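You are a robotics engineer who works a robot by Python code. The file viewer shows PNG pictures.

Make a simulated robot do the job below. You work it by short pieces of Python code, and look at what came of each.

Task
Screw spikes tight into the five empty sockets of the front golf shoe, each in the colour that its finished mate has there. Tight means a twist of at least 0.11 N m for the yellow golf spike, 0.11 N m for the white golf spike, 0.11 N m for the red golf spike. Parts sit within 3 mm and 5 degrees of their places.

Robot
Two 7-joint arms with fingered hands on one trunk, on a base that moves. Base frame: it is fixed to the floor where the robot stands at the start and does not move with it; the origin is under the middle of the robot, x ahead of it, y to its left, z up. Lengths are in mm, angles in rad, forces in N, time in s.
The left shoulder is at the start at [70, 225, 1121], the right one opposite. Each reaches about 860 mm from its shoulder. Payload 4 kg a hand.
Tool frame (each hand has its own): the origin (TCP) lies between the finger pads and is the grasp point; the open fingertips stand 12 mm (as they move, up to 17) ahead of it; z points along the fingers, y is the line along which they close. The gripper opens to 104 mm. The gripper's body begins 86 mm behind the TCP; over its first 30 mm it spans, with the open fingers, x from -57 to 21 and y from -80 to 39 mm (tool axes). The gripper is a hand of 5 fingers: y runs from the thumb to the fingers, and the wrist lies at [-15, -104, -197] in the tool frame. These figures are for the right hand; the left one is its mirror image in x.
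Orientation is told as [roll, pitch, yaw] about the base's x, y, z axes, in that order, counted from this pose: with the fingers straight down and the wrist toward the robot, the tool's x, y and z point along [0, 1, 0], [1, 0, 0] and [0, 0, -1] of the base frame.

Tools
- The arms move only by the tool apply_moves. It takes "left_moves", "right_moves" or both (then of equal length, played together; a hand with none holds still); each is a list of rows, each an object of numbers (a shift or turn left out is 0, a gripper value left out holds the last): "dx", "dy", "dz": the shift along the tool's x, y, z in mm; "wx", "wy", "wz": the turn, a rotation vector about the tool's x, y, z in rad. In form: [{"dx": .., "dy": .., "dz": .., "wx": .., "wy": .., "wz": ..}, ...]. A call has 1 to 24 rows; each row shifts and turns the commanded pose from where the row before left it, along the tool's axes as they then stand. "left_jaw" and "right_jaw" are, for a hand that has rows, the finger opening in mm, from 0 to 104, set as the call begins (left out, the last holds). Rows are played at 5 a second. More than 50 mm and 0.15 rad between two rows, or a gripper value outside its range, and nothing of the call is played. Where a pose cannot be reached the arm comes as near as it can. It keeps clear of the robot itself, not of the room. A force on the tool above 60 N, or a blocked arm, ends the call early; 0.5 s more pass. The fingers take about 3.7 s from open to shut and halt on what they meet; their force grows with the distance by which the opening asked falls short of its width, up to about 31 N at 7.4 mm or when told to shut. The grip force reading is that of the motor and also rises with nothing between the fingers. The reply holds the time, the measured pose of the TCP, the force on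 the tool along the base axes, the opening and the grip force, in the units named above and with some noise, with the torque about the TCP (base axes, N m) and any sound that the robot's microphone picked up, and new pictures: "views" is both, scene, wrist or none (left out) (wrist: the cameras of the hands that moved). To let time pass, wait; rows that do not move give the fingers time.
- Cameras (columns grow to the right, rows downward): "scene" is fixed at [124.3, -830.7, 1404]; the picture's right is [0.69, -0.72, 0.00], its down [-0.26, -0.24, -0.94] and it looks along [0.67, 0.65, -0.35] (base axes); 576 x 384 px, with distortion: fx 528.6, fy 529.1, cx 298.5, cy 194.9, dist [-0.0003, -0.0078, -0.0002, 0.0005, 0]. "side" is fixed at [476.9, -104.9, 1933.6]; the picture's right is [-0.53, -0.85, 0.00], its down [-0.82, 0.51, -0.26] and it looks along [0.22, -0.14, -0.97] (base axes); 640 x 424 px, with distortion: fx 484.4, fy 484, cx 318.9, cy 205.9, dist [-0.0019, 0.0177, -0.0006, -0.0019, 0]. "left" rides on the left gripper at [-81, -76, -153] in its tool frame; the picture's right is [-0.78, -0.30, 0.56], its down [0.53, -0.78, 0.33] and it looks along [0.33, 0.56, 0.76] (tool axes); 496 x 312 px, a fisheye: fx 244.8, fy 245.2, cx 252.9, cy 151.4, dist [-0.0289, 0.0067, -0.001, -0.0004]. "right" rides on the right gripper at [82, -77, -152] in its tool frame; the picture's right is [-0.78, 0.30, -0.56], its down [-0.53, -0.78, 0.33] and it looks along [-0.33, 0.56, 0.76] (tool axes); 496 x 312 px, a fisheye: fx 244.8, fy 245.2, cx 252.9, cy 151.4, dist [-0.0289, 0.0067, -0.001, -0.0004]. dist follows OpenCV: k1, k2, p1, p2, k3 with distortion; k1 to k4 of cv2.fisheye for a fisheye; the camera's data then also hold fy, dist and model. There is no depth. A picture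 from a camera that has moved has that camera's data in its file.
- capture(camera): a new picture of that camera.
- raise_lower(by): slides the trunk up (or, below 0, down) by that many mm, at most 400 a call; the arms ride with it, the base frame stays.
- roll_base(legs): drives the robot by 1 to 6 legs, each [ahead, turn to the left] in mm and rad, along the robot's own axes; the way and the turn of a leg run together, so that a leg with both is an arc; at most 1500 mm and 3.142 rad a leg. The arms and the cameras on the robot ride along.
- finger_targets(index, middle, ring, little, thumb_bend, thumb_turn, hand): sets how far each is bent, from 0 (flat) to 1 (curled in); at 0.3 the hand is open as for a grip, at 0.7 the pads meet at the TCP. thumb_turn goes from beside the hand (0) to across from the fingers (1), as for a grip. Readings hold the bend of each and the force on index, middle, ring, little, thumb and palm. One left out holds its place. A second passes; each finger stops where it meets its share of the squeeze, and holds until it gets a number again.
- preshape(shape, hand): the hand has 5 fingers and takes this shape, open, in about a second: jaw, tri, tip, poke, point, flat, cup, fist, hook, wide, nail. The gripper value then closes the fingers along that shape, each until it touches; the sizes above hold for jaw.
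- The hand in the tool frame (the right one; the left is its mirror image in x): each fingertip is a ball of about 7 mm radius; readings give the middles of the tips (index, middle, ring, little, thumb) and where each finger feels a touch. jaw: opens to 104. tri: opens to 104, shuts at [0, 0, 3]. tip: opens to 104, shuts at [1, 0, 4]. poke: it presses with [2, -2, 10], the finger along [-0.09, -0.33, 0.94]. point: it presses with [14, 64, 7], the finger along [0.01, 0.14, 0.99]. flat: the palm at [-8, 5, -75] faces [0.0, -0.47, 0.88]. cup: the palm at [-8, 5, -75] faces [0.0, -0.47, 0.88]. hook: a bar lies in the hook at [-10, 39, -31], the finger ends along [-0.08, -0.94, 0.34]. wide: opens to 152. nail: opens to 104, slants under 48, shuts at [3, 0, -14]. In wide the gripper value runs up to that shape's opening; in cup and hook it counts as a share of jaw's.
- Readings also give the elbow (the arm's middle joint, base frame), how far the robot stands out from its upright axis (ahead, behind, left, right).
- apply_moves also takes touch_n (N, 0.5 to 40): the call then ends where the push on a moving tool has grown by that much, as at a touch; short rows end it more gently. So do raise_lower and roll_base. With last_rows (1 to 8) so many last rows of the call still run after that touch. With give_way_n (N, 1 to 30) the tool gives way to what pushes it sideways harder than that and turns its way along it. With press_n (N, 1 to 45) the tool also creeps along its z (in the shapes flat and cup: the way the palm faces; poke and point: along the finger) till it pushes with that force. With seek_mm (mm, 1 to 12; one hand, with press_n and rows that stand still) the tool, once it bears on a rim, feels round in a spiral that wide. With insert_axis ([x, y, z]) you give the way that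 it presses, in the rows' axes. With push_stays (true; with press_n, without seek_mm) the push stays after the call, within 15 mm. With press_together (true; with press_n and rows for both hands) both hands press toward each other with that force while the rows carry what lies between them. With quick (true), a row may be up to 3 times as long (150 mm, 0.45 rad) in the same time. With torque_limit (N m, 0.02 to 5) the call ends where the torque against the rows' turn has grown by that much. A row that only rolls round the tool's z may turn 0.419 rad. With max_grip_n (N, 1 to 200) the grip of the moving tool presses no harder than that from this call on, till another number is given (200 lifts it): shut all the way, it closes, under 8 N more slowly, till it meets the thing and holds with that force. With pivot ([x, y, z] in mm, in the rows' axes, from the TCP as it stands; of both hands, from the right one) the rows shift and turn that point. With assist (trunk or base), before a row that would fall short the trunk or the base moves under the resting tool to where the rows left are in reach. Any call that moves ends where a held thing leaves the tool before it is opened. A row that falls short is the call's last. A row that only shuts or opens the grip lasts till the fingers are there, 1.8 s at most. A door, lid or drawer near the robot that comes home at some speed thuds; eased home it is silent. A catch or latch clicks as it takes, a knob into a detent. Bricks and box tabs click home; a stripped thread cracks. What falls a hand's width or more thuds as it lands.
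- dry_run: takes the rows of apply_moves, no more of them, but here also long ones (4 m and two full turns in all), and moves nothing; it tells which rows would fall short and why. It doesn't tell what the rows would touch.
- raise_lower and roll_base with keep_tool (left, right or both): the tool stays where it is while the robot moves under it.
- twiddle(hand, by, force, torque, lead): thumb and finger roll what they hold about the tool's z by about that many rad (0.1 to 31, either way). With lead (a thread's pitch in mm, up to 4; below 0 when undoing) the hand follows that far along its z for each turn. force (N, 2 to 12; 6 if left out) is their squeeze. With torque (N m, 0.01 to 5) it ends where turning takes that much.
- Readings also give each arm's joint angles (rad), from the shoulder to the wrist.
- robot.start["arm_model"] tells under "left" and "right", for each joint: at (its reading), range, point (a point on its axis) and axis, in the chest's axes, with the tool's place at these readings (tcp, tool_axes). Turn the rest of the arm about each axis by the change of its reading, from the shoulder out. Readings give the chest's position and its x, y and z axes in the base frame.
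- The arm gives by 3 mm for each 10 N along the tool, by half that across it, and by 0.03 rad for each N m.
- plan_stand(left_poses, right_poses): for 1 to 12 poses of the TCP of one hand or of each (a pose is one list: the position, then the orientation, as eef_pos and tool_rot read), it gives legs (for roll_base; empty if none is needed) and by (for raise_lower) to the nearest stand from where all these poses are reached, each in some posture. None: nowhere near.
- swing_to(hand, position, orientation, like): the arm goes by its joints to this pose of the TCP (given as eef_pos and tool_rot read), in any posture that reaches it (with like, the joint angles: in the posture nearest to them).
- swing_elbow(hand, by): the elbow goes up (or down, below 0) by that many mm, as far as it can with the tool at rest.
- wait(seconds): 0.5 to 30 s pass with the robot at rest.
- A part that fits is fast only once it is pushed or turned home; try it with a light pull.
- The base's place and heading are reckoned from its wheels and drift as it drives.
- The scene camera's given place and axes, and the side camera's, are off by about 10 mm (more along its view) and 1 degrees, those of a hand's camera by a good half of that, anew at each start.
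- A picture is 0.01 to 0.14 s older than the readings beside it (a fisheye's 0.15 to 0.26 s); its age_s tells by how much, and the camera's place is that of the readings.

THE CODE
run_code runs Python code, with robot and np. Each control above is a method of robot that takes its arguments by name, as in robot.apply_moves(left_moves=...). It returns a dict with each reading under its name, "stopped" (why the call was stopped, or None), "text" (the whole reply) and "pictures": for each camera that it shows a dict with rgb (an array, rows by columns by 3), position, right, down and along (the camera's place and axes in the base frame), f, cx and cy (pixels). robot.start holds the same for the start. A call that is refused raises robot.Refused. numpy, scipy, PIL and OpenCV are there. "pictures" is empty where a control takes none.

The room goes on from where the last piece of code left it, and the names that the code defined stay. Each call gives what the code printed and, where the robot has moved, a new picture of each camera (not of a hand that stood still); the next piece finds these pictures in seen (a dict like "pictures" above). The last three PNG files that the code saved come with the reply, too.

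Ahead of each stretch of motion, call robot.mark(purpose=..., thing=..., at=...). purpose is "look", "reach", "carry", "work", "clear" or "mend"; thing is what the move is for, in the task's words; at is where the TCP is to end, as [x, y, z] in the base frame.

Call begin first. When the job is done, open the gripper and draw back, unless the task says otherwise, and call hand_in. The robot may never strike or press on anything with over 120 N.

Request:
begin()

```text
The code runs in /workdir/runs/start0.
clock: 0.0
left_eef_pos: [547.1, 118.0, 1192.8]
left_tool_rot: [0.001, 0.0, 0.001]
left_force: [0.5, -0.6, 0.8]
left_wrist_torque: [0.04, 0.0, -0.01]
left_gripper_width: 103.8
left_gripper_force: 0.0
left_shape: jaw
left_bend: [0.3, 0.3, 0.3, 0.3, 0.3, 0.97]
left_finger forces: [0.1, 0.0, 0.0, 0.0, 0.1, 0.0]
left_fingertips: [[-5.8, 57.7, 2.3], [11.0, 58.3, 3.7], [27.9, 59.9, -0.2], [42.9, 57.1, -19.5], [-0.1, -59.7, 2.5]]
left_joint angles: [1.728, 0.433, -0.89, 1.623, 1.108, -2.011, 0.93]
left_elbow: [369.0, 348.7, 1183.0]
right_eef_pos: [443.8, -319.1, 1269.2]
right_tool_rot: [0.0, 0.0, 0.002]
right_force: [-0.1, 0.6, 0.3]
right_wrist_torque: [0.01, -0.02, 0.02]
right_gripper_width: 103.7
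right_gripper_force: 0.2
right_shape: jaw
right_bend: [0.3, 0.3, 0.3, 0.3, 0.3, 0.97]
right_finger forces: [0.0, 0.1, 0.0, 0.0, 0.0, 0.0]
right_fingertips: [[5.8, 58.3, 2.6], [-11.0, 58.7, 4.4], [-27.8, 58.7, 0.5], [-43.1, 57.1, -18.9], [-0.3, -58.6, 1.8]]
right_joint angles: [-0.045, 2.246, 0.698, 1.702, 2.059, -1.405, 0.531]
right_elbow: [96.1, -475.3, 1334.4]
trunk travel left (down, up): [-616.0, 324.0]
robot x, y, heading: [0.1, 0.3, -0.001]
stands out: [624.0, 270.0, 428.0, 555.0]
chest position: [1.2, 0.4, 1120.9]
chest axes: [[1.0, 0.0, -0.0002], [0.0, 1.0, 0.0001], [0.0002, -0.0001, 1.0]]
at 0 s; pictures: scene, right, left, side
```

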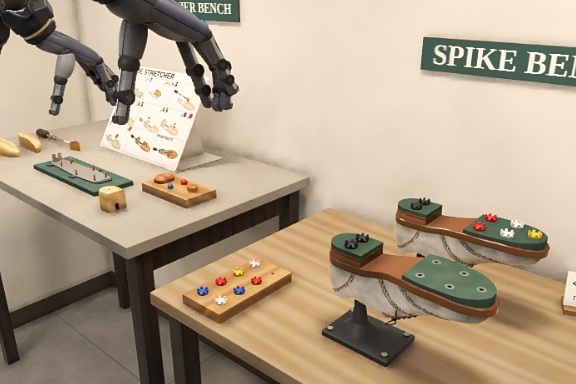

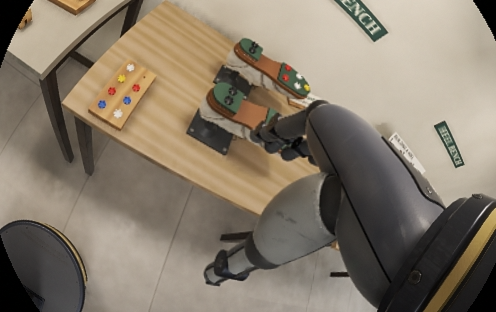

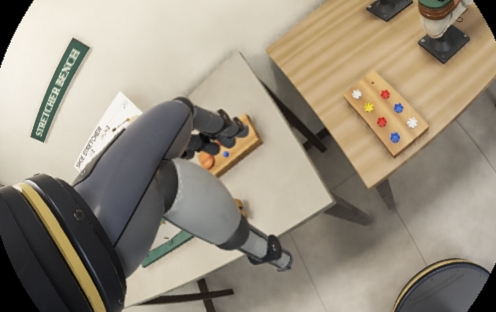

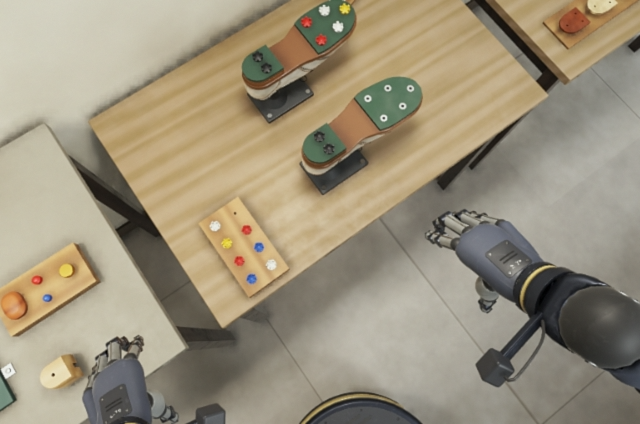

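```python
import cv2, json
from PIL import Image
S=robot.start
print(S.keys())
for k,v in S['pictures'].items():
    print(k,{a:(b if a!='rgb' else b.shape) for a,b in v.items()})
def crop(p,x0,y0,x1,y1,s,name):
    im=p['rgb'] if isinstance(p,dict) else p
    c=cv2.resize(im[y0:y1,x0:x1],None,fx=s,fy=s,interpolation=cv2.INTER_CUBIC)
    Image.fromarray(c).save(name)
P=S['pictures']
crop(P['side'],230,0,440,200,5,'a.png')
crop(P['scene'],310,180,570,380,5,'b.png')
crop(P['scene'],170,240,310,330,8,'c.png')
print(S['arm_model'])
```

```text
dict_keys(['stopped', 'text', 'clock', 'left_eef_pos', 'left_tool_rot', 'left_force', 'left_wrist_torque', 'left_gripper_width', 'left_gripper_force', 'left_shape', 'left_bend', 'left_finger forces', 'left_fingertips', 'left_joint angles', 'left_elbow', 'right_eef_pos', 'right_tool_rot', 'right_force', 'right_wrist_torque', 'right_gripper_width', 'right_gripper_force', 'right_shape', 'right_bend', 'right_finger forces', 'right_fingertips', 'right_joint angles', 'right_elbow', 'trunk travel left (down, up)', 'robot x, y, heading', 'stands out', 'chest position', 'chest axes', 'pictures', 'arm_model'])
scene {'position': array([ 124.3, -830.7, 1404. ]), 'right': array([ 0.6923, -0.7216,  0.    ]), 'down': array([-0.2553, -0.2449, -0.9353]), 'along': array([ 0.6749,  0.6476, -0.3538]), 'f': 528.6, 'cx': 298.5, 'cy': 194.9, 'fy': 529.1, 'dist': array([-0.0003, -0.0078, -0.0002,  0.0005,  0.    ]), 'model': 'radial', 'age_s': 0.101, 'rgb': (384, 576, 3)}
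right {'position': array([ 367.6, -237.7, 1420.6]), 'right': array([ 0.2968, -0.7758,  0.5567]), 'down': array([-0.776 , -0.5357, -0.3328]), 'along': array([ 0.5564, -0.3331, -0.7611]), 'f': 244.8, 'cx': 252.9, 'cy': 151.4, 'fy': 245.2, 'dist': array([-0.0289,  0.0067, -0.001 , -0.0004]), 'model': 'fisheye', 'age_s': 0.185, 'rgb': (312, 496, 3)}
left {'position': array([ 470.3,   35.1, 1346.4]), 'right': array([-0.2949, -0.7765, -0.557 ]), 'down': array([-0.7772,  0.534 , -0.333 ]), 'along': array([ 0.556 ,  0.3346, -0.7609]), 'f': 244.8, 'cx': 252.9, 'cy': 151.4, 'fy': 245.2, 'dist': array([-0.0289,  0.0067, -0.001 , -0.0004]), 'model': 'fisheye', 'age_s': 0.231, 'rgb': (312, 496, 3)}
side {'position': array([ 476.9, -104.9, 1933.6]), 'right': array([-0.5305, -0.8477,  0.    ]), 'down': array([-0.8185,  0.5123, -0.2601]), 'along': array([ 0.2205, -0.138 , -0.9656]), 'f': 484.4, 'cx': 318.9, 'cy': 205.9, 'fy': 484.0, 'dist': array([-0.0019,  0.0177, -0.0006, -0.0019,  0.    ]), 'model': 'radial', 'age_s': 0.078, 'rgb': (424, 640, 3)}
{'left': {'at': [1.72788, 0.43354, -0.88925, 1.62385, 1.10794, -2.0101, 0.93096], 'range': [[-1.15192, 2.96706], [-0.40143, 2.56563], [-2.56563, 2.56563], [0.03491, 2.51327], [-2.86234, 2.86234], [-2.00713, 2.00713], [-3.00197, 3.00197]], 'point': [[69.8, 155.1, 0.1], [69.8, 225.1, 0.1], [158.5, 266.7, 14.1], [370.1, 349.6, 60.4], [405.6, 285.3, 130.0], [442.7, 132.2, 270.1], [475.8, 132.2, 226.2]], 'axis': [[0.0, -1.0, 0.0001], [-0.1567, 0.0001, 0.9876], [-0.8963, -0.4201, -0.1422], [0.3831, -0.5718, -0.7255], [-0.1757, 0.726, -0.6649], [-0.6404, -0.5972, -0.4829], [-0.602, -0.0001, 0.7985]], 'slides': [False, False, False, False, False, False, False], 'tcp': [547.1, 117.2, 72.9], 'tool_axes': [[-0.0002, 1.0, 0.0], [1.0, 0.0002, 0.0002], [0.0002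, 0.0, -1.0]]}, 'right': {'at': [-0.04608, 2.24554, 0.69743, 1.70152, 2.06019, -1.40551, 0.53128], 'range': [[-1.15192, 2.96706], [-0.40143, 2.56563], [-2.56563, 2.56563], [0.03491, 2.51327], [-2.86234, 2.86234], [-2.00713, 2.00713], [-3.00197, 3.00197]], 'point': [[69.8, -154.9, 0.1], [69.8, -224.9, 0.1], [72.6, -302.2, 61.9], [95.0, -474.6, 215.4], [174.9, -439.4, 266.7], [338.9, -334.1, 346.9], [372.0, -334.1, 303.0]], 'axis': [[0.0, -1.0, 0.0001], [-0.9989, 0.0, 0.0459], [0.0287, -0.7808, 0.6241], [-0.6142, 0.4789, 0.6273], [0.7782, 0.4996, 0.3805], [0.4045, -0.8622, 0.3049], [0.6019, 0.0, -0.7985]], 'slides': [False, False, False, False, False, False, False], 'tcp': [443.4, -319.1, 149.7], 'tool_axes': [[0.0, 1.0, 0.0001], [1.0, 0.0, 0.0002], [0.0002, 0.0001, -1.0]]}}
at 0 s; pictures: a.png, b.png, c.png
```

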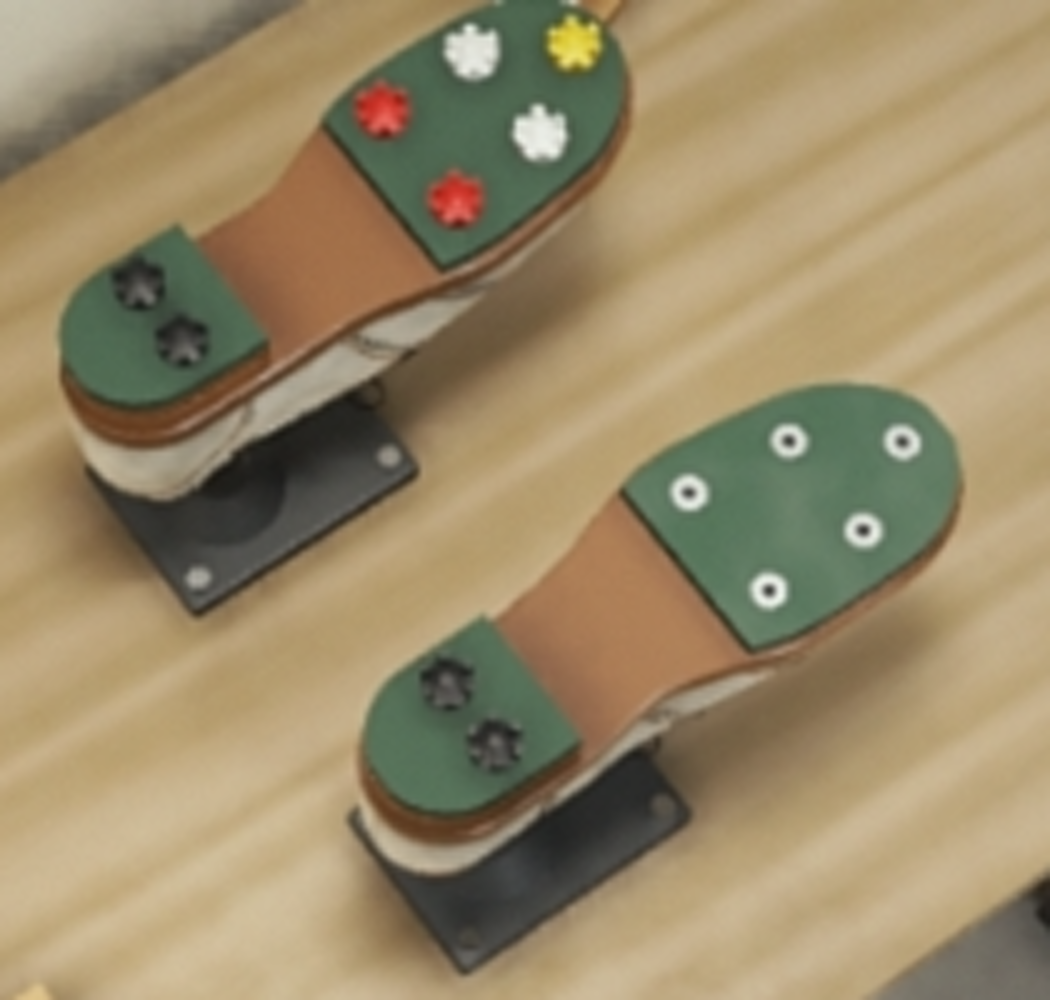

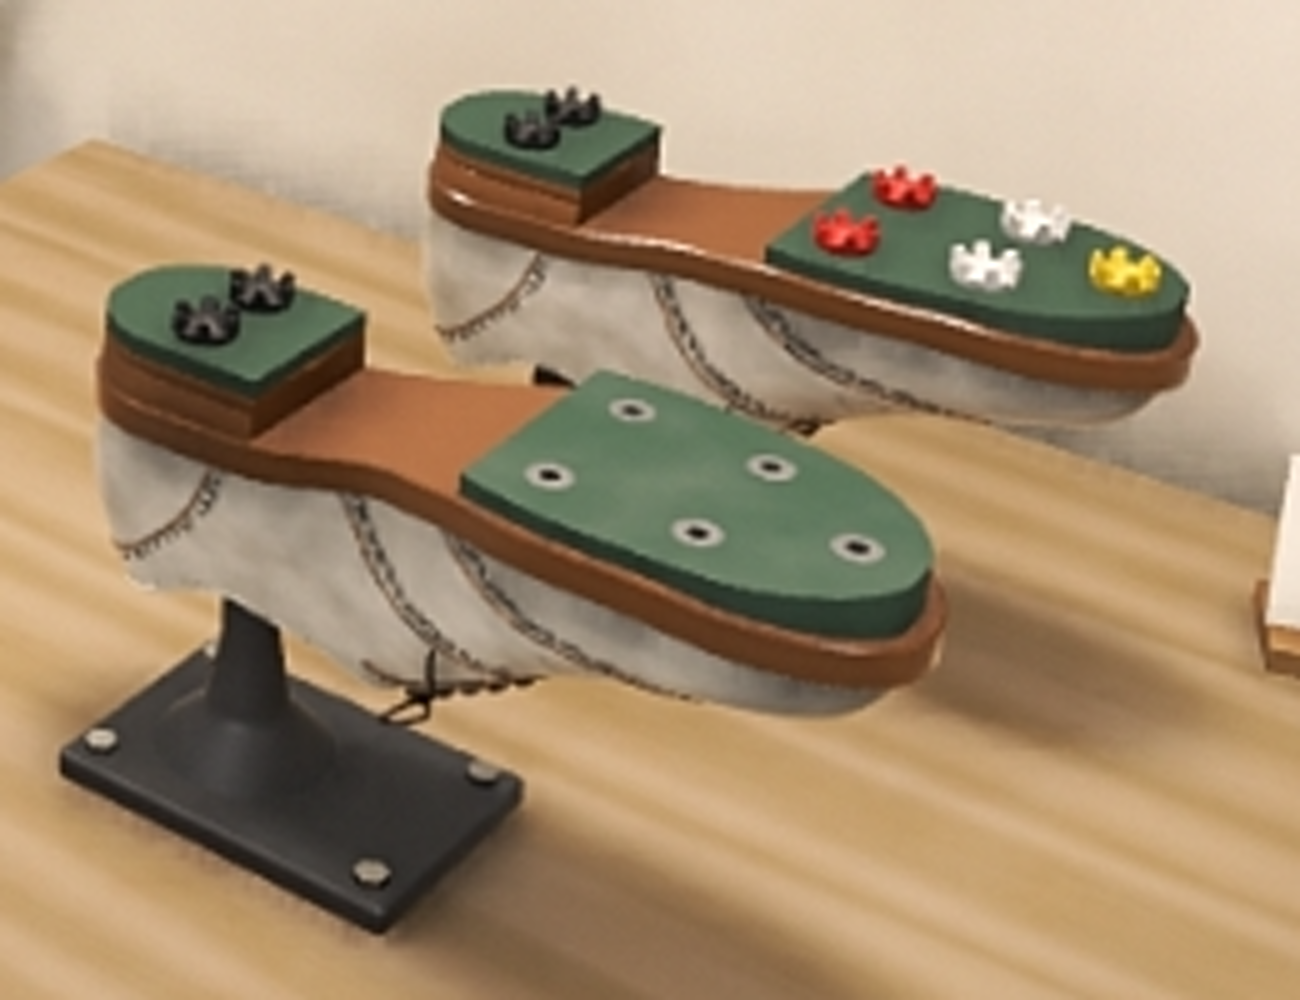

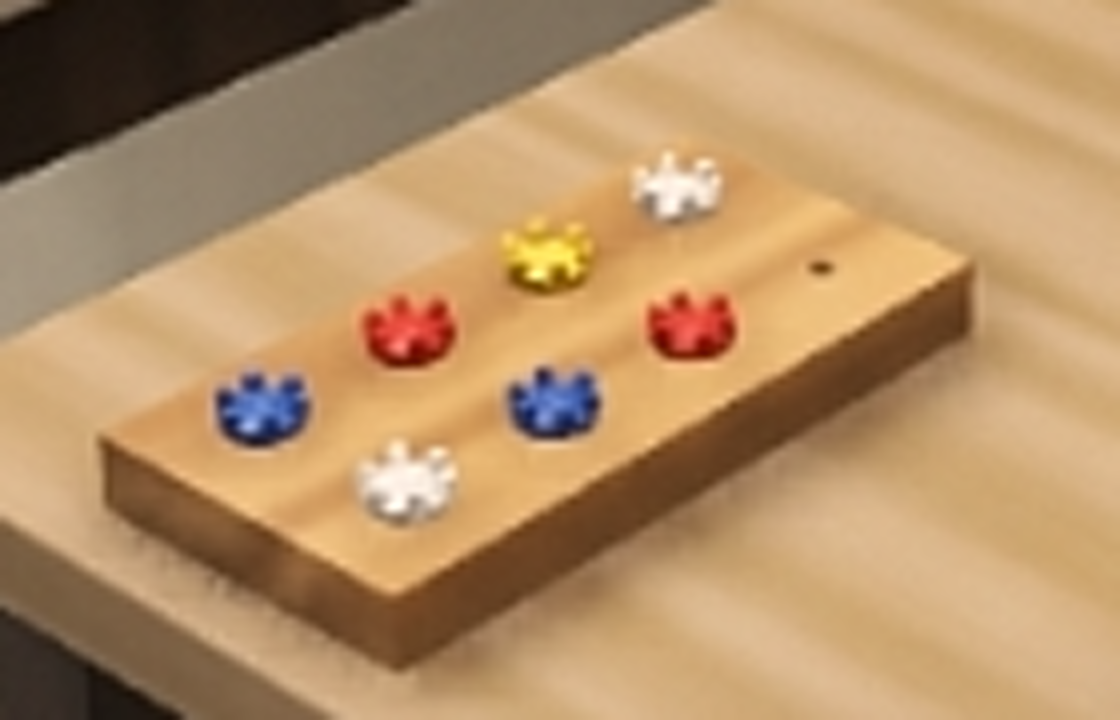

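```python
def avgcap(cam,n=8):
    ps=[robot.capture(camera=cam)['pictures'][cam] for _ in range(n)]
    p=dict(ps[-1])
    p['rgbf']=np.mean([q['rgb'].astype(np.float32) for q in ps],0)
    p['rgb']=np.clip(p['rgbf']+.5,0,255).astype(np.uint8)
    for k in ['position','right','down','along']:
        p[k]=np.mean([q[k] for q in ps],0)
    return p
A0={c:avgcap(c) for c in ['scene','side','left','right']}
crop(A0['side'],180,180,310,310,8,'a.png')
crop(A0['right'],60,20,330,170,5,'b.png')
crop(A0['left'],320,0,496,170,6,'c.png')
print(robot.capture(camera='side')['text'])
```

```text
taken
at 0 s; pictures: a.png, b.png, c.png
```

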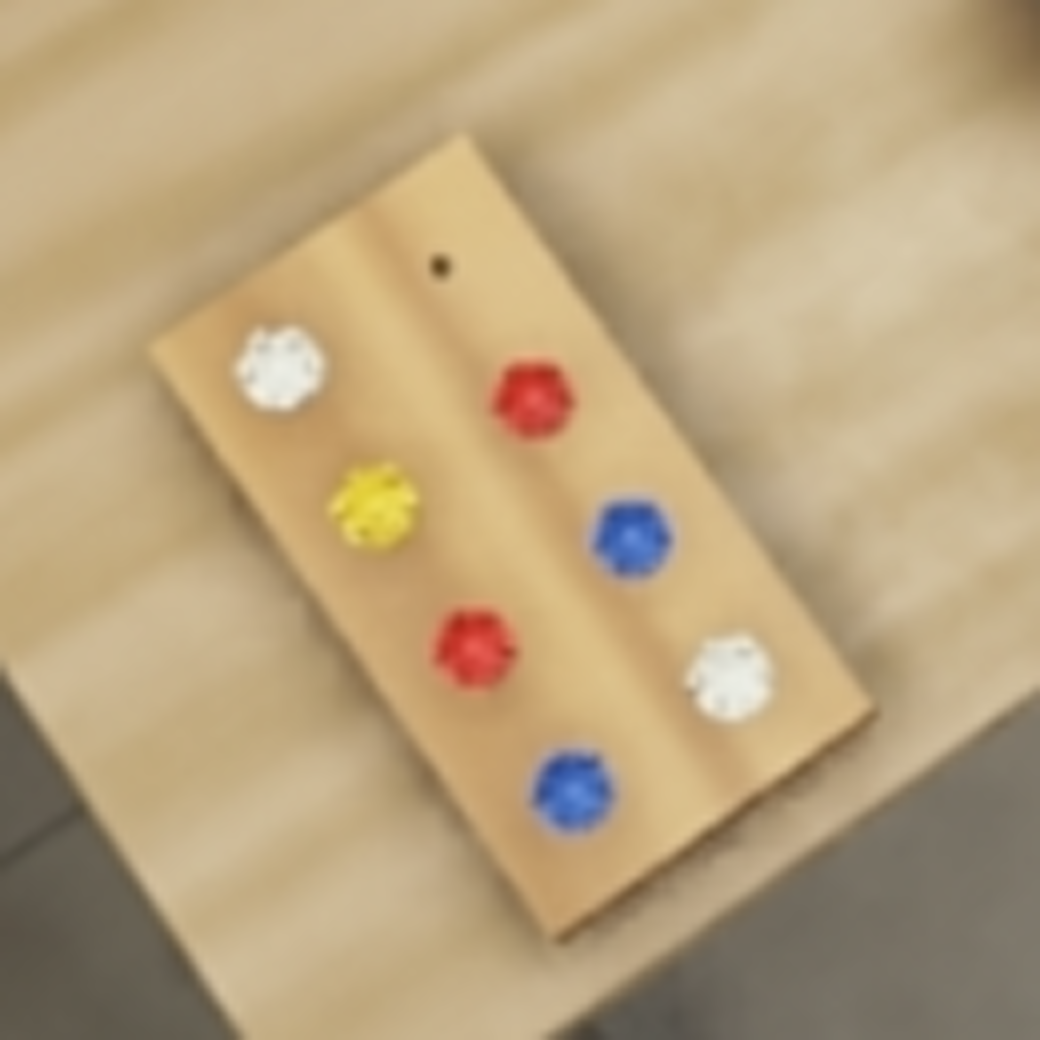

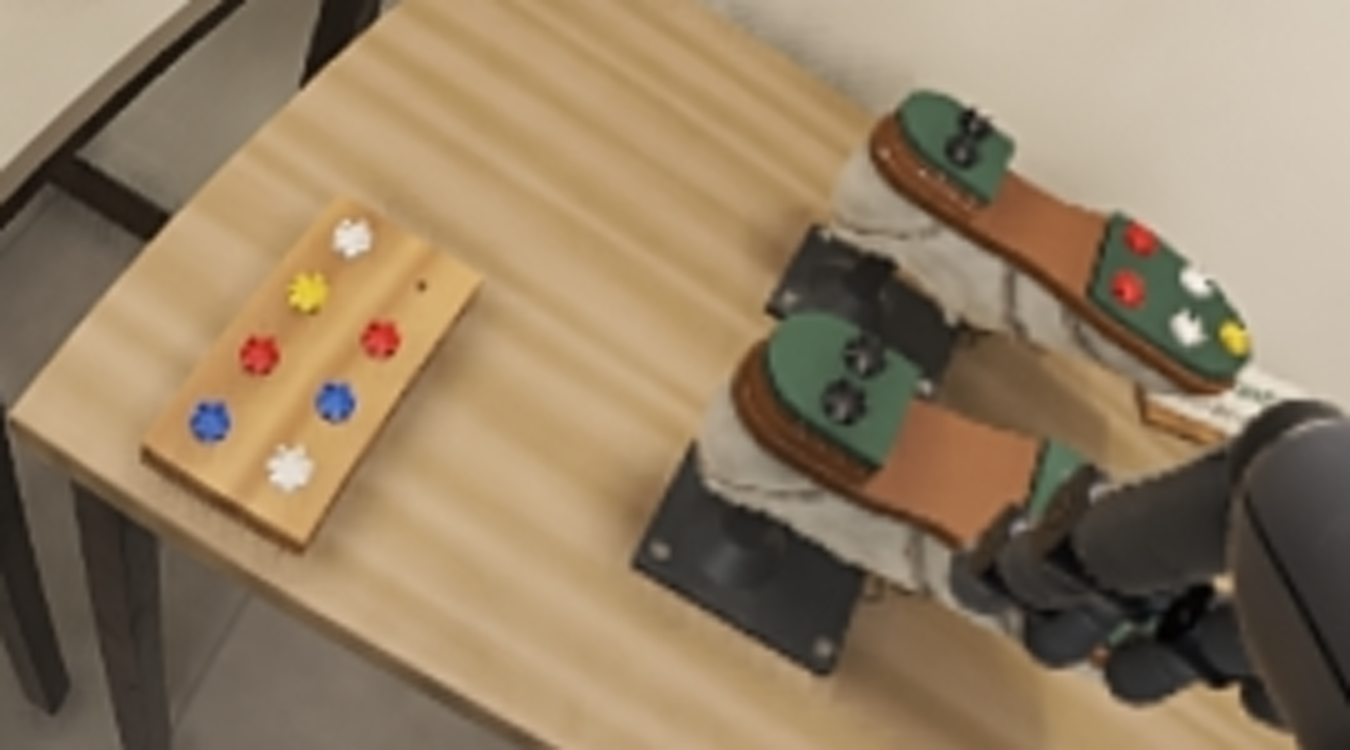

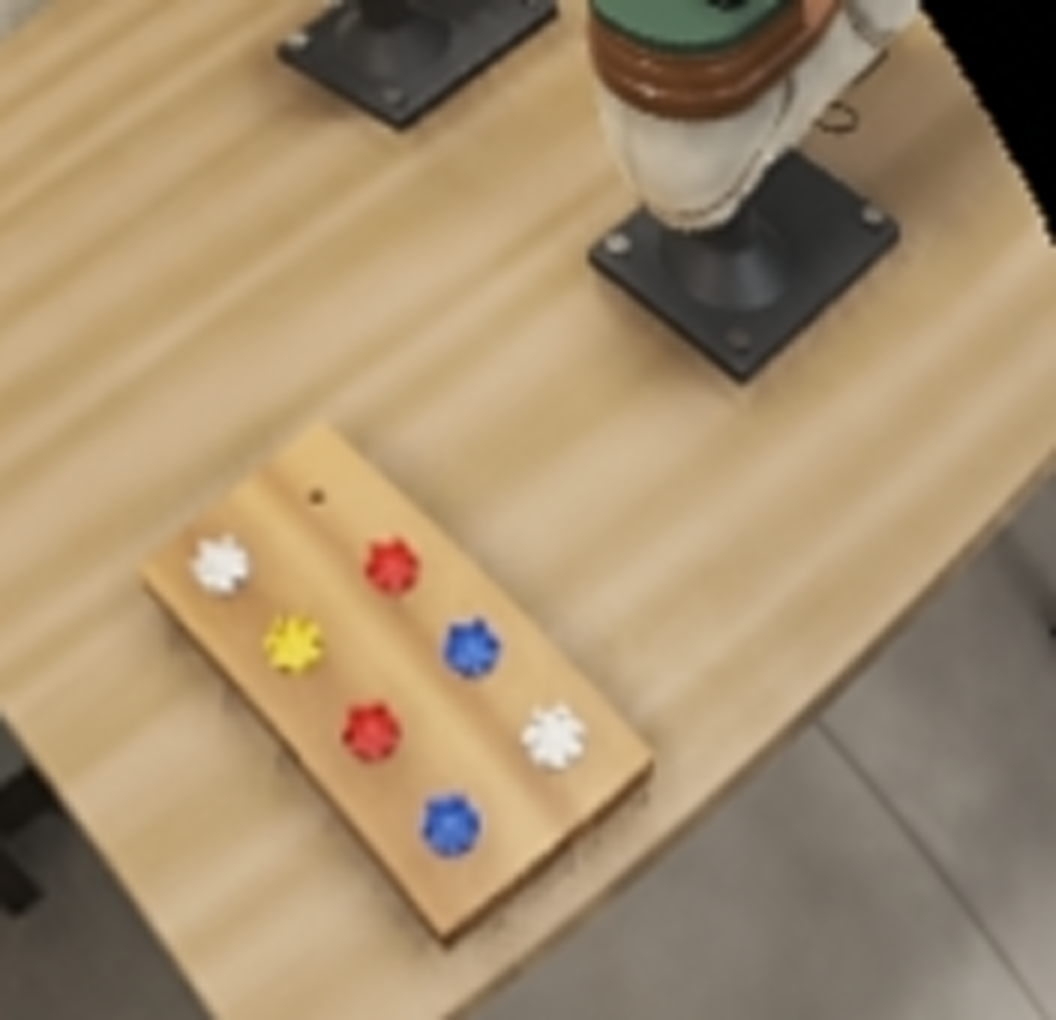

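```python
from scipy.spatial.transform import Rotation as Rot
from scipy.optimize import least_squares
def camR(p):
    R=np.array([p['right'],p['down'],p['along']]).T
    U,_,Vt=np.linalg.svd(R); return U@Vt
def projc(p,Xc):
    Xc=np.atleast_2d(Xc); d=p['dist']
    if p['model']=='fisheye':
        r=np.hypot(Xc[:,0],Xc[:,1]); th=np.arctan2(r,Xc[:,2])
        td=th*(1+d[0]*th**2+d[1]*th**4+d[2]*th**6+d[3]*th**8)
        x=Xc[:,0]*td/np.maximum(r,1e-9); y=Xc[:,1]*td/np.maximum(r,1e-9)
    else:
        a=Xc[:,0]/Xc[:,2]; b=Xc[:,1]/Xc[:,2]; r2=a*a+b*b
        k=1+d[0]*r2+d[1]*r2**2+d[4]*r2**3
        x=a*k+2*d[2]*a*b+d[3]*(r2+2*a*a); y=b*k+d[2]*(r2+2*b*b)+2*d[3]*a*b
    return np.c_[p['f']*x+p['cx'],p['fy']*y+p['cy']]
def rayc(p,uv):
    K=np.array([[p['f'],0,p['cx']],[0,p['fy'],p['cy']],[0,0,1]])
    uv=np.array(uv,float).reshape(-1,1,2)
    n=(cv2.fisheye.undistortPoints(uv,K,np.array(p['dist'],float)) if p['model']=='fisheye' else cv2.undistortPoints(uv,K,np.array(p['dist'],float))).reshape(-1,2)
    r=np.c_[n,np.ones(len(n))]; return r/np.linalg.norm(r,axis=1)[:,None]
CORR={c:np.zeros(6) for c in A0}
def pose(p,c):
    R=camR(p); return R@Rot.from_rotvec(c[3:]).as_matrix(), p['position']+R@c[:3]
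def proj(p,cam,X,corr=None):
    R,t=pose(p,CORR[cam] if corr is None else corr); return projc(p,(np.atleast_2d(X)-t)@R)
def ray(p,cam,uv):
    R,t=pose(p,CORR[cam]); return t,rayc(p,uv)@R.T
def onz(p,cam,uv,z):
    t,d=ray(p,cam,uv); return t+d*((z-t[2])/d[:,2])[:,None]
def unc(x0,y0,s,d): return {k:np.array([x0+(v[0]+.5)/s-.5,y0+(v[1]+.5)/s-.5]) for k,v in d.items()}
OBS=[]
o=unc(230,0,5,dict(sRf=(689,493),sRn=(769,591),sWf=(789,441),sWn=(863,530),sY=(902,442),mRf=(383,110),mRn=(456,199),mWf=(472,51),mWn=(540,133),mY=(574,43),hf=(447,683),hn=(495,744),mhf=(139,284),mhn=(182,341),fcf=(621,490),fcn=(754,650),hcf=(485,616),hcn=(580,741),b1=(468,938),b2=(662,804),mb1=(198,578),mb2=(389,456)))
o.update(unc(180,180,8,dict(W1=(281,368),Y=(375,507),R1=(475,648),B1=(573,791),H=(441,266),R2=(533,399),B2=(632,538),W2=(731,678),c1=(148,347),c2=(464,131),c3=(876,708),c4=(555,939))))
OBS.append(('side',A0['side'],o))
o=unc(310,180,5,dict(sRf=(632,410),sRn=(549,475),sWf=(771,467),sWn=(698,533),sY=(857,548),mRf=(904,190),mRn=(847,235),mWf=(1035,221),mWn=(985,267),mY=(1125,272),hf=(262,291),hn=(206,322),mhf=(572,108),mhn=(531,130),fcf=(597,370),fcn=(461,474),hcf=(366,312),hcn=(254,386),b1=(101,739),b2=(371,871),b3=(483,771)))
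o.update(unc(170,240,8,dict(W1=(676,189),Y=(546,258),R1=(409,332),B1=(263,410),H=(821,268),R2=(692,327),B2=(554,404),W2=(407,483),c2=(973,259),c3=(396,597),c4=(99,437))))
OBS.append(('scene',A0['scene'],o))
o=unc(60,20,5,dict(W1=(352,238),Y=(307,293),R1=(259,355),B1=(210,422),H=(421,286),R2=(380,340),B2=(335,402),W2=(289,467),c2=(484,275),c3=(301,541),c4=(142,447),hf=(864,356),hn=(844,403),mRf=(1141,239),mRn=(1128,289),mWn=(1188,328),mY=(1234,339),b1=(659,549),b2=(823,648),mb1=(790,298)))
OBS.append(('right',A0['right'],o))
o=unc(320,0,6,dict(W1=(221,565),Y=(294,644),R1=(371,732),B1=(450,825),H=(317,496),R2=(392,567),B2=(471,648),W2=(553,737),c1=(140,567),c2=(320,420),c3=(654,757),c4=(446,937),b1=(739,340),b2=(873,215),mb1=(394,96)))
OBS.append(('left',A0['left'],o))
def tri(name):
    M=np.zeros((3,3));b=np.zeros(3);n=0
    for cam,p,o in OBS:
        if name in o:
            t,d=ray(p,cam,o[name]);d=d[0];Q=np.eye(3)-np.outer(d,d);M+=Q;b+=Q@t;n+=1
    return np.linalg.solve(M,b) if n>1 else None
def bundle(extra=None,sig=0.35,verbose=True):
    global PT
    names=sorted({k for _,_,o in OBS for k in o}); names=[n for n in names if tri(n) is not None]
    cams=list(CORR)
    x0=np.r_[np.concatenate([CORR[c] for c in cams]),np.concatenate([tri(n) for n in names])]
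    def f(x):
        C={c:x[6*i:6*i+6] for i,c in enumerate(cams)}; X=dict(zip(names,x[24:].reshape(-1,3)))
        r=[]
        for cam,p,o in OBS:
            ks=[k for k in o if k in X]
            r.append(((proj(p,cam,np.array([X[k] for k in ks]),C[cam])-np.array([o[k] for k in ks]))/sig).ravel())
        for c in cams:
            s=1 if c in('scene','side') else .55
            r.append(C[c]/(s*np.array([6,6,10,.01,.01,.01])))
        for g in (['W1','Y','R1','B1','R2','B2','W2'],['H','c1','c2','c3','c4'],['b1','b2','b3','mb1']):
            z=np.array([X[k][2] for k in g if k in X]); r.append((z-z.mean())/.4)
        if extra: r.append(extra(X,C))
        return np.concatenate(r)
    s=least_squares(f,x0,loss='soft_l1',x_scale='jac')
    for i,c in enumerate(cams): CORR[c]=s.x[6*i:6*i+6]
    PT=dict(zip(names,s.x[24:].reshape(-1,3)))
    sd=np.sqrt(np.diag(np.linalg.inv(s.jac.T@s.jac)))
    if verbose:
        print('rms',np.sqrt(np.mean(s.fun**2)))
        for i,c in enumerate(cams): print(c,CORR[c].round(4),sd[6*i:6*i+6].round(4))
        for i,n in enumerate(names): print(n,PT[n].round(1),sd[24+3*i:27+3*i].round(1))
np.set_printoptions(suppress=True,linewidth=160)
bundle()
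```

```text
rms 0.4885188927512833
scene [-1.8671  2.9668  0.646  -0.0117  0.003  -0.0102] [4.7196 5.1992 7.3863 0.0039 0.0045 0.0037]
side [ 3.0773  0.8167  7.6256 -0.0005  0.0093 -0.0036] [5.2661 4.5183 6.4495 0.0047 0.0057 0.0039]
left [-1.305   5.8571 -1.2563 -0.0043 -0.01    0.005 ] [3.2486 5.3965 4.5752 0.0049 0.007  0.0044]
right [13.182  -2.3215  4.787  -0.0027  0.0017  0.0006] [5.059  3.376  4.0935 0.0045 0.0041 0.0037]
B1 [657.4 -54.9 830.2] [5.5 5.1 8.1]
B2 [ 711.  -104.8  830.2] [5.9 5.  8.1]
H [811.  -97.6 825.8] [6.8 5.2 8.1]
R1 [707.  -51.1 830.2] [5.9 5.2 8.1]
R2 [ 760.8 -101.2  830.1] [6.3 5.1 8.1]
W1 [807.4 -43.7 830.3] [6.7 5.4 8.1]
W2 [ 661.7 -108.2  830.4] [5.5 4.9 8.1]
Y [757.4 -47.1 830.3] [6.3 5.3 8.1]
b1 [ 756.7 -308.6  819.3] [6.2 5.  8.1]
b2 [ 764.3 -424.4  819.4] [6.3 5.3 8.1]
c1 [834.1 -14.8 825.8] [7.  5.7 8.1]
c2 [ 843.3 -123.5  825.8] [7.1 5.2 8.1]
c3 [ 633.5 -138.4  825.7] [5.3 4.8 8.1]
c4 [624.7 -30.3 825.7] [5.3 5.2 8.1]
fcf [ 850.4 -441.1  986. ] [6.5 5.2 6.5]
fcn [ 758.6 -447.9  986.3] [5.7 5.1 6.4]
hcf [ 831.4 -360.1  985.9] [6.3 4.9 6.5]
hcn [ 763.1 -363.8  983.9] [5.7 4.8 6.5]
hf [ 812.2 -328.9  990. ] [6.1 4.8 6.5]
hn [ 777.9 -331.2  990.7] [5.8 4.7 6.4]
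mRf [1060.3 -450.6  990.2] [8.7 5.7 6.7]
mRn [1005.  -454.3  990.1] [8.1 5.6 6.6]
mWf [1064.5 -500.2  991.5] [8.8 6.  6.7]
mWn [1013.2 -503.6  991. ] [8.2 5.9 6.6]
mY [1044.2 -541.8  991.1] [8.6 6.2 6.7]
mb1 [ 986.3 -293.7  819.3] [8.6 5.4 8.1]
mhf [1041.4 -314.5  990.3] [8.5 5.2 6.7]
mhn [1007.3 -316.1  990.9] [8.1 5.2 6.7]
sRf [ 833.4 -464.5  986.5] [6.4 5.3 6.5]
sRn [ 777.4 -468.1  986.6] [5.9 5.2 6.5]
sWf [ 831.3 -514.9  986.5] [6.4 5.6 6.5]
sWn [ 779.8 -518.2  986.1] [6.  5.5 6.5]
sY [ 805.4 -556.3  986.2] [6.2 5.8 6.5]
at 0 s; pictures: none, as the robot has not moved
```

```python
def tri2(lst):
    M=np.zeros((3,3));b=np.zeros(3)
    for cam,p,uv in lst:
        t,d=ray(p,cam,uv);d=d[0];Q=np.eye(3)-np.outer(d,d);M+=Q;b+=Q@t
    return np.linalg.solve(M,b)
print('left table corner',tri2([('side',A0['side'],(188,348)),('scene',A0['scene'],(127,249)),('left',A0['left'],(334,201))]))
print('left table far corner',tri2([('side',A0['side'],(44,122)),('scene',A0['scene'],(309,176)),('left',A0['left'],(238,51))]))
print('table corner',tri2([('side',A0['side'],(222,328)),('scene',A0['scene'],(150,292)),('left',A0['left'],(367,187))]))
print('card top',tri2([('scene',A0['scene'],(200,72)),('left',A0['left'],(120,92))]))
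print('table right corner',onz(A0['side'],'side',(548,95),806))
print('base front',onz(A0['side'],'side',(350,394),300), onz(A0['side'],'side',(350,394),200))
poses=[list(PT[k]+[0,0,8])+[0,0,0] for k in ['W1','Y','R1','R2','W2','sRf','sRn','sWf','sWn','sY']]+[list(PT['sY']+[0,0,70])+[0,0,0],list(PT['sWf']+[0,0,70])+[0,0,0]]
r=robot.plan_stand(right_poses=[[float(v) for v in p] for p in poses]); print(r['text'])
crop(A0['scene'],0,0,300,200,4,'a.png')
crop(A0['side'],400,180,640,400,4,'b.png')
crop(A0['scene'],465,205,555,250,14,'c.png')
```

```text
left table corner [595.14674641 124.17987785 881.35145547]
left table far corner [1215.3600324   169.83120095  878.38352929]
table corner [602.65431297  56.91858388 802.73859184]
card top [1036.62608694  440.6722459  1166.83815638]
table right corner [[ 665.41505501 -933.37009721  806.        ]]
base front [[ 265.55665722 -111.61933918  300.        ]] [[ 252.59721726 -111.83316905  200.        ]]
legs: [[0.0, -0.321], [237.2, 0.0], [0.0, 0.321]]
by: 0.0
at 0 s; pictures: scene, side, a.png, b.png, c.png
```

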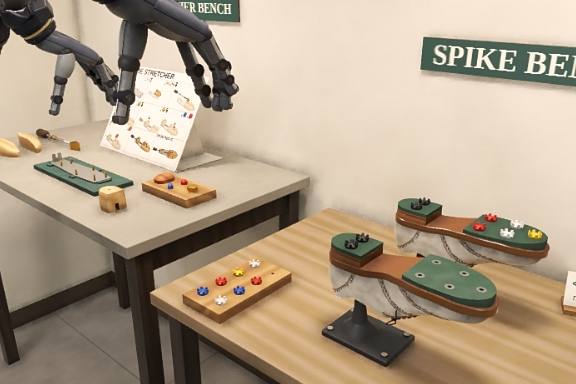

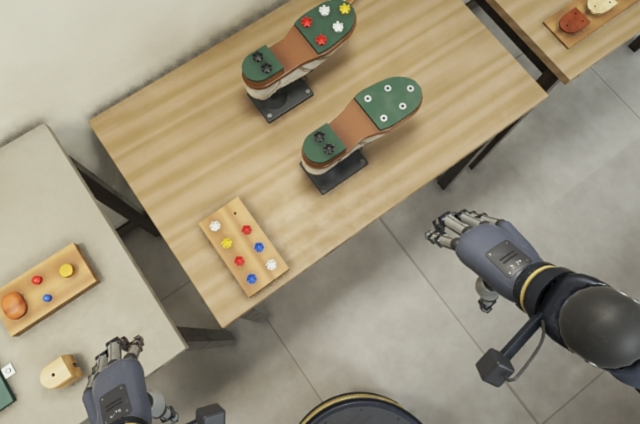

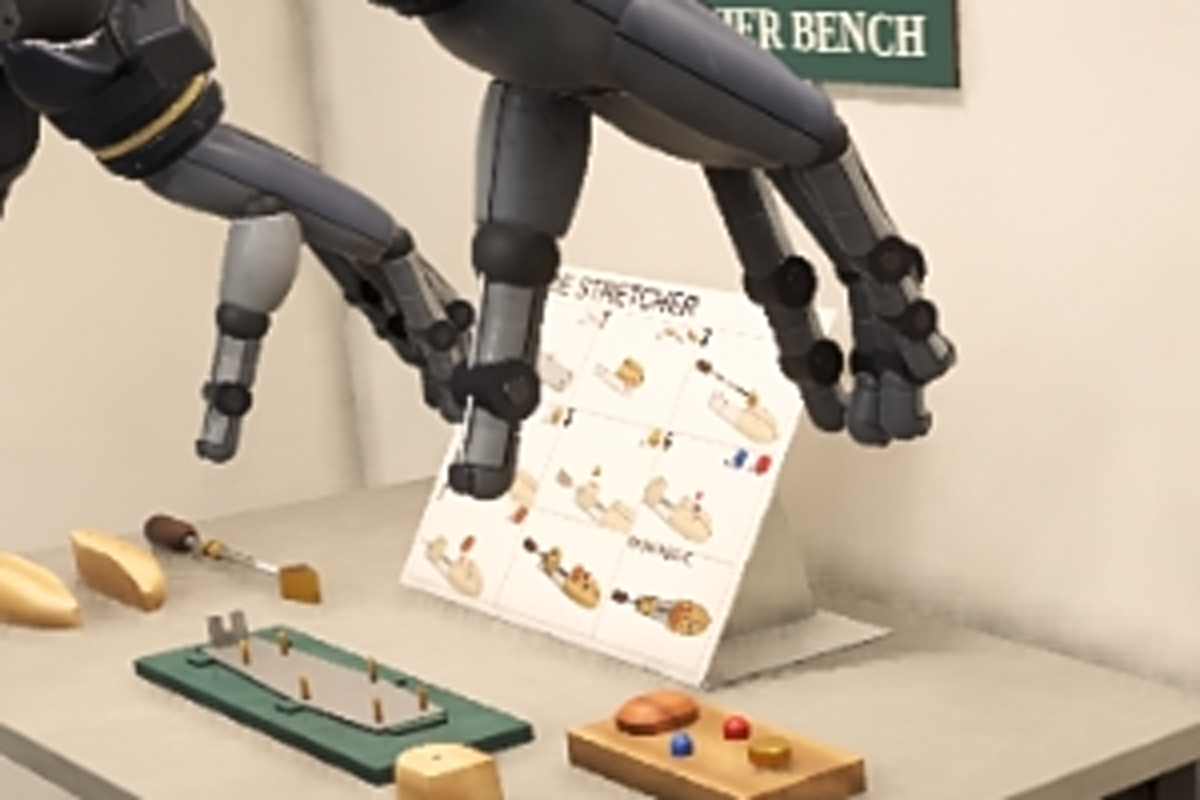

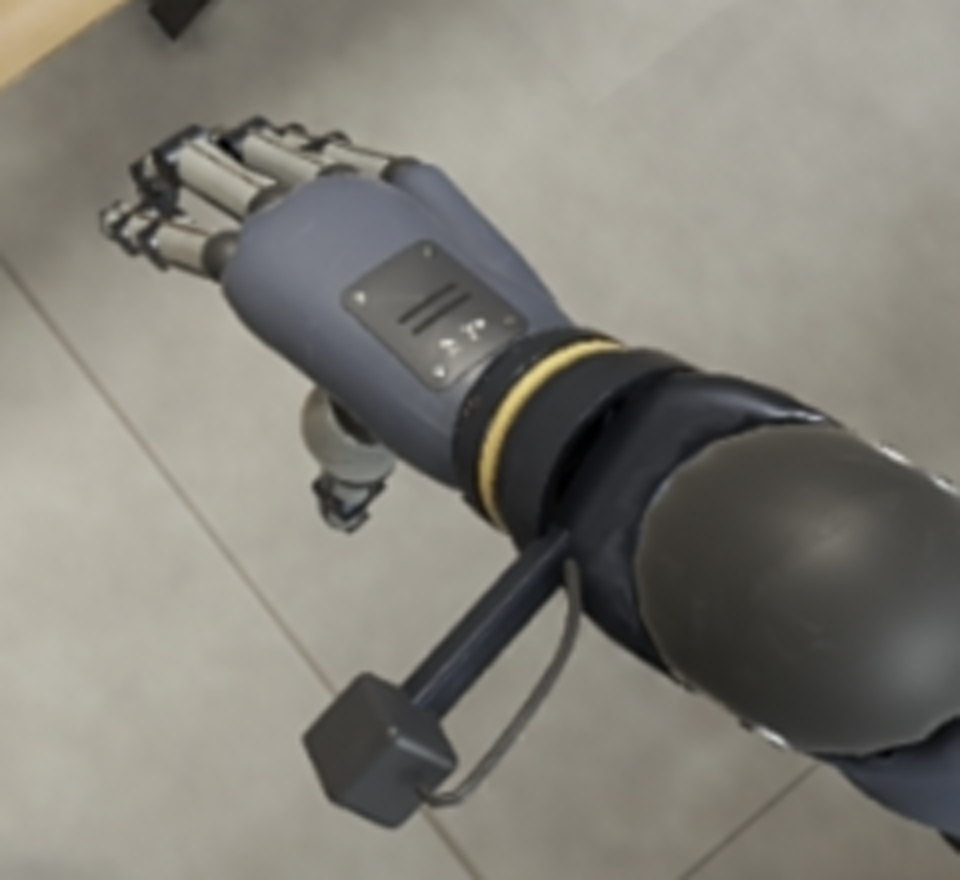

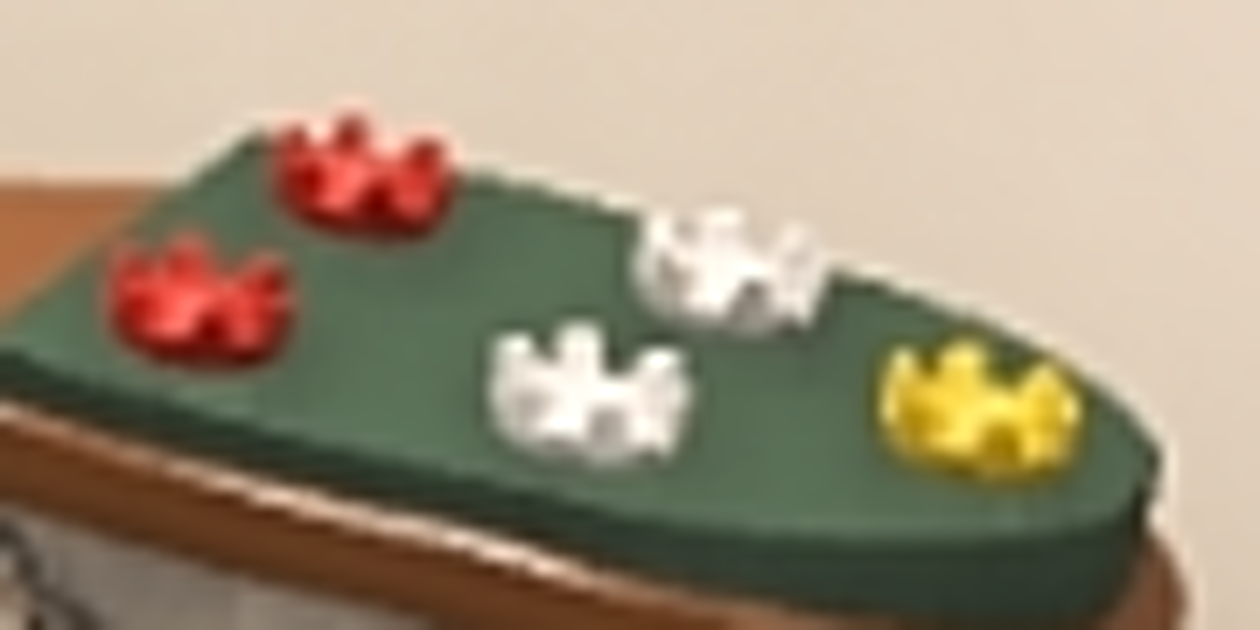

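```python
R0=np.array([[0,1,0],[1,0,0],[0,0,-1.]]).T
def rotm(rpy): return Rot.from_euler('xyz',rpy).as_matrix()@R0
def rows_path(p0,Ra,wps,step=45,astep=.14):
    rows=[];p=np.array(p0,float);R=Ra
    for w in wps:
        q=np.array(w[0],float);Rq=rotm(w[1]); st=w[2] if len(w)>2 else step
        rv=Rot.from_matrix(R.T@Rq).as_rotvec()
        n=max(1,int(np.ceil(max(np.linalg.norm(q-p)/st,np.linalg.norm(rv)/astep))))
        dp=(q-p)/n
        for i in range(n):
            d=R.T@dp
            rows.append(dict(zip(['dx','dy','dz','wx','wy','wz'],[float(v) for v in np.r_[d,rv/n]])))
            R=R@Rot.from_rotvec(rv/n).as_matrix()
        p=q
    return rows
sh=np.array([-210,0,0])
for yaw in (0,):
    w=[]
    for a,b in [('R2','sRf'),('W2','sWf'),('W1','sWn'),('Y','sY')]:
        w+=[(PT[a]+sh+[0,0,8],[0,0,yaw]),(PT[a]+sh+[0,0,200],[0,0,yaw]),(PT[b]+sh+[0,0,60],[0,0,yaw]),(PT[b]+sh+[0,0,8],[0,0,yaw])]
    for part in (w[:8],w[8:]):
        rows=rows_path(S['right_eef_pos'],rotm(S['right_tool_rot']),part,step=5000,astep=5)
        print(robot.dry_run(right_moves=rows)['text'])
```

```text
right hand would fall short: row 1, 2, 5 (row 1: joint 1, 2 at its end (1 is at the shoulder); short by 47.0 mm and 0.0 rad; another posture of the arm reaches the last pose; with assist the robot looks for a place from which the rows are in reach)
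right fingertips at the last pose, as now bent (base frame): [[679.0, -510.0, 992.0], [680.0, -527.0, 991.0], [680.0, -544.0, 995.0], [678.0, -559.0, 1014.0], [562.0, -515.0, 993.0]]
right hand would fall short: row 1, 2, 3, 5, 6 (row 1: joint 1, 2 at its end (1 is at the shoulder); short by 121.0 mm and 0.0 rad; another posture of the arm reaches the last pose; with assist the robot looks for a place from which the rows are in reach)
right fingertips at the last pose, as now bent (base frame): [[653.0, -551.0, 992.0], [654.0, -568.0, 991.0], [654.0, -585.0, 995.0], [652.0, -600.0, 1014.0], [536.0, -557.0, 993.0]]
at 0 s; pictures: scene, side
```

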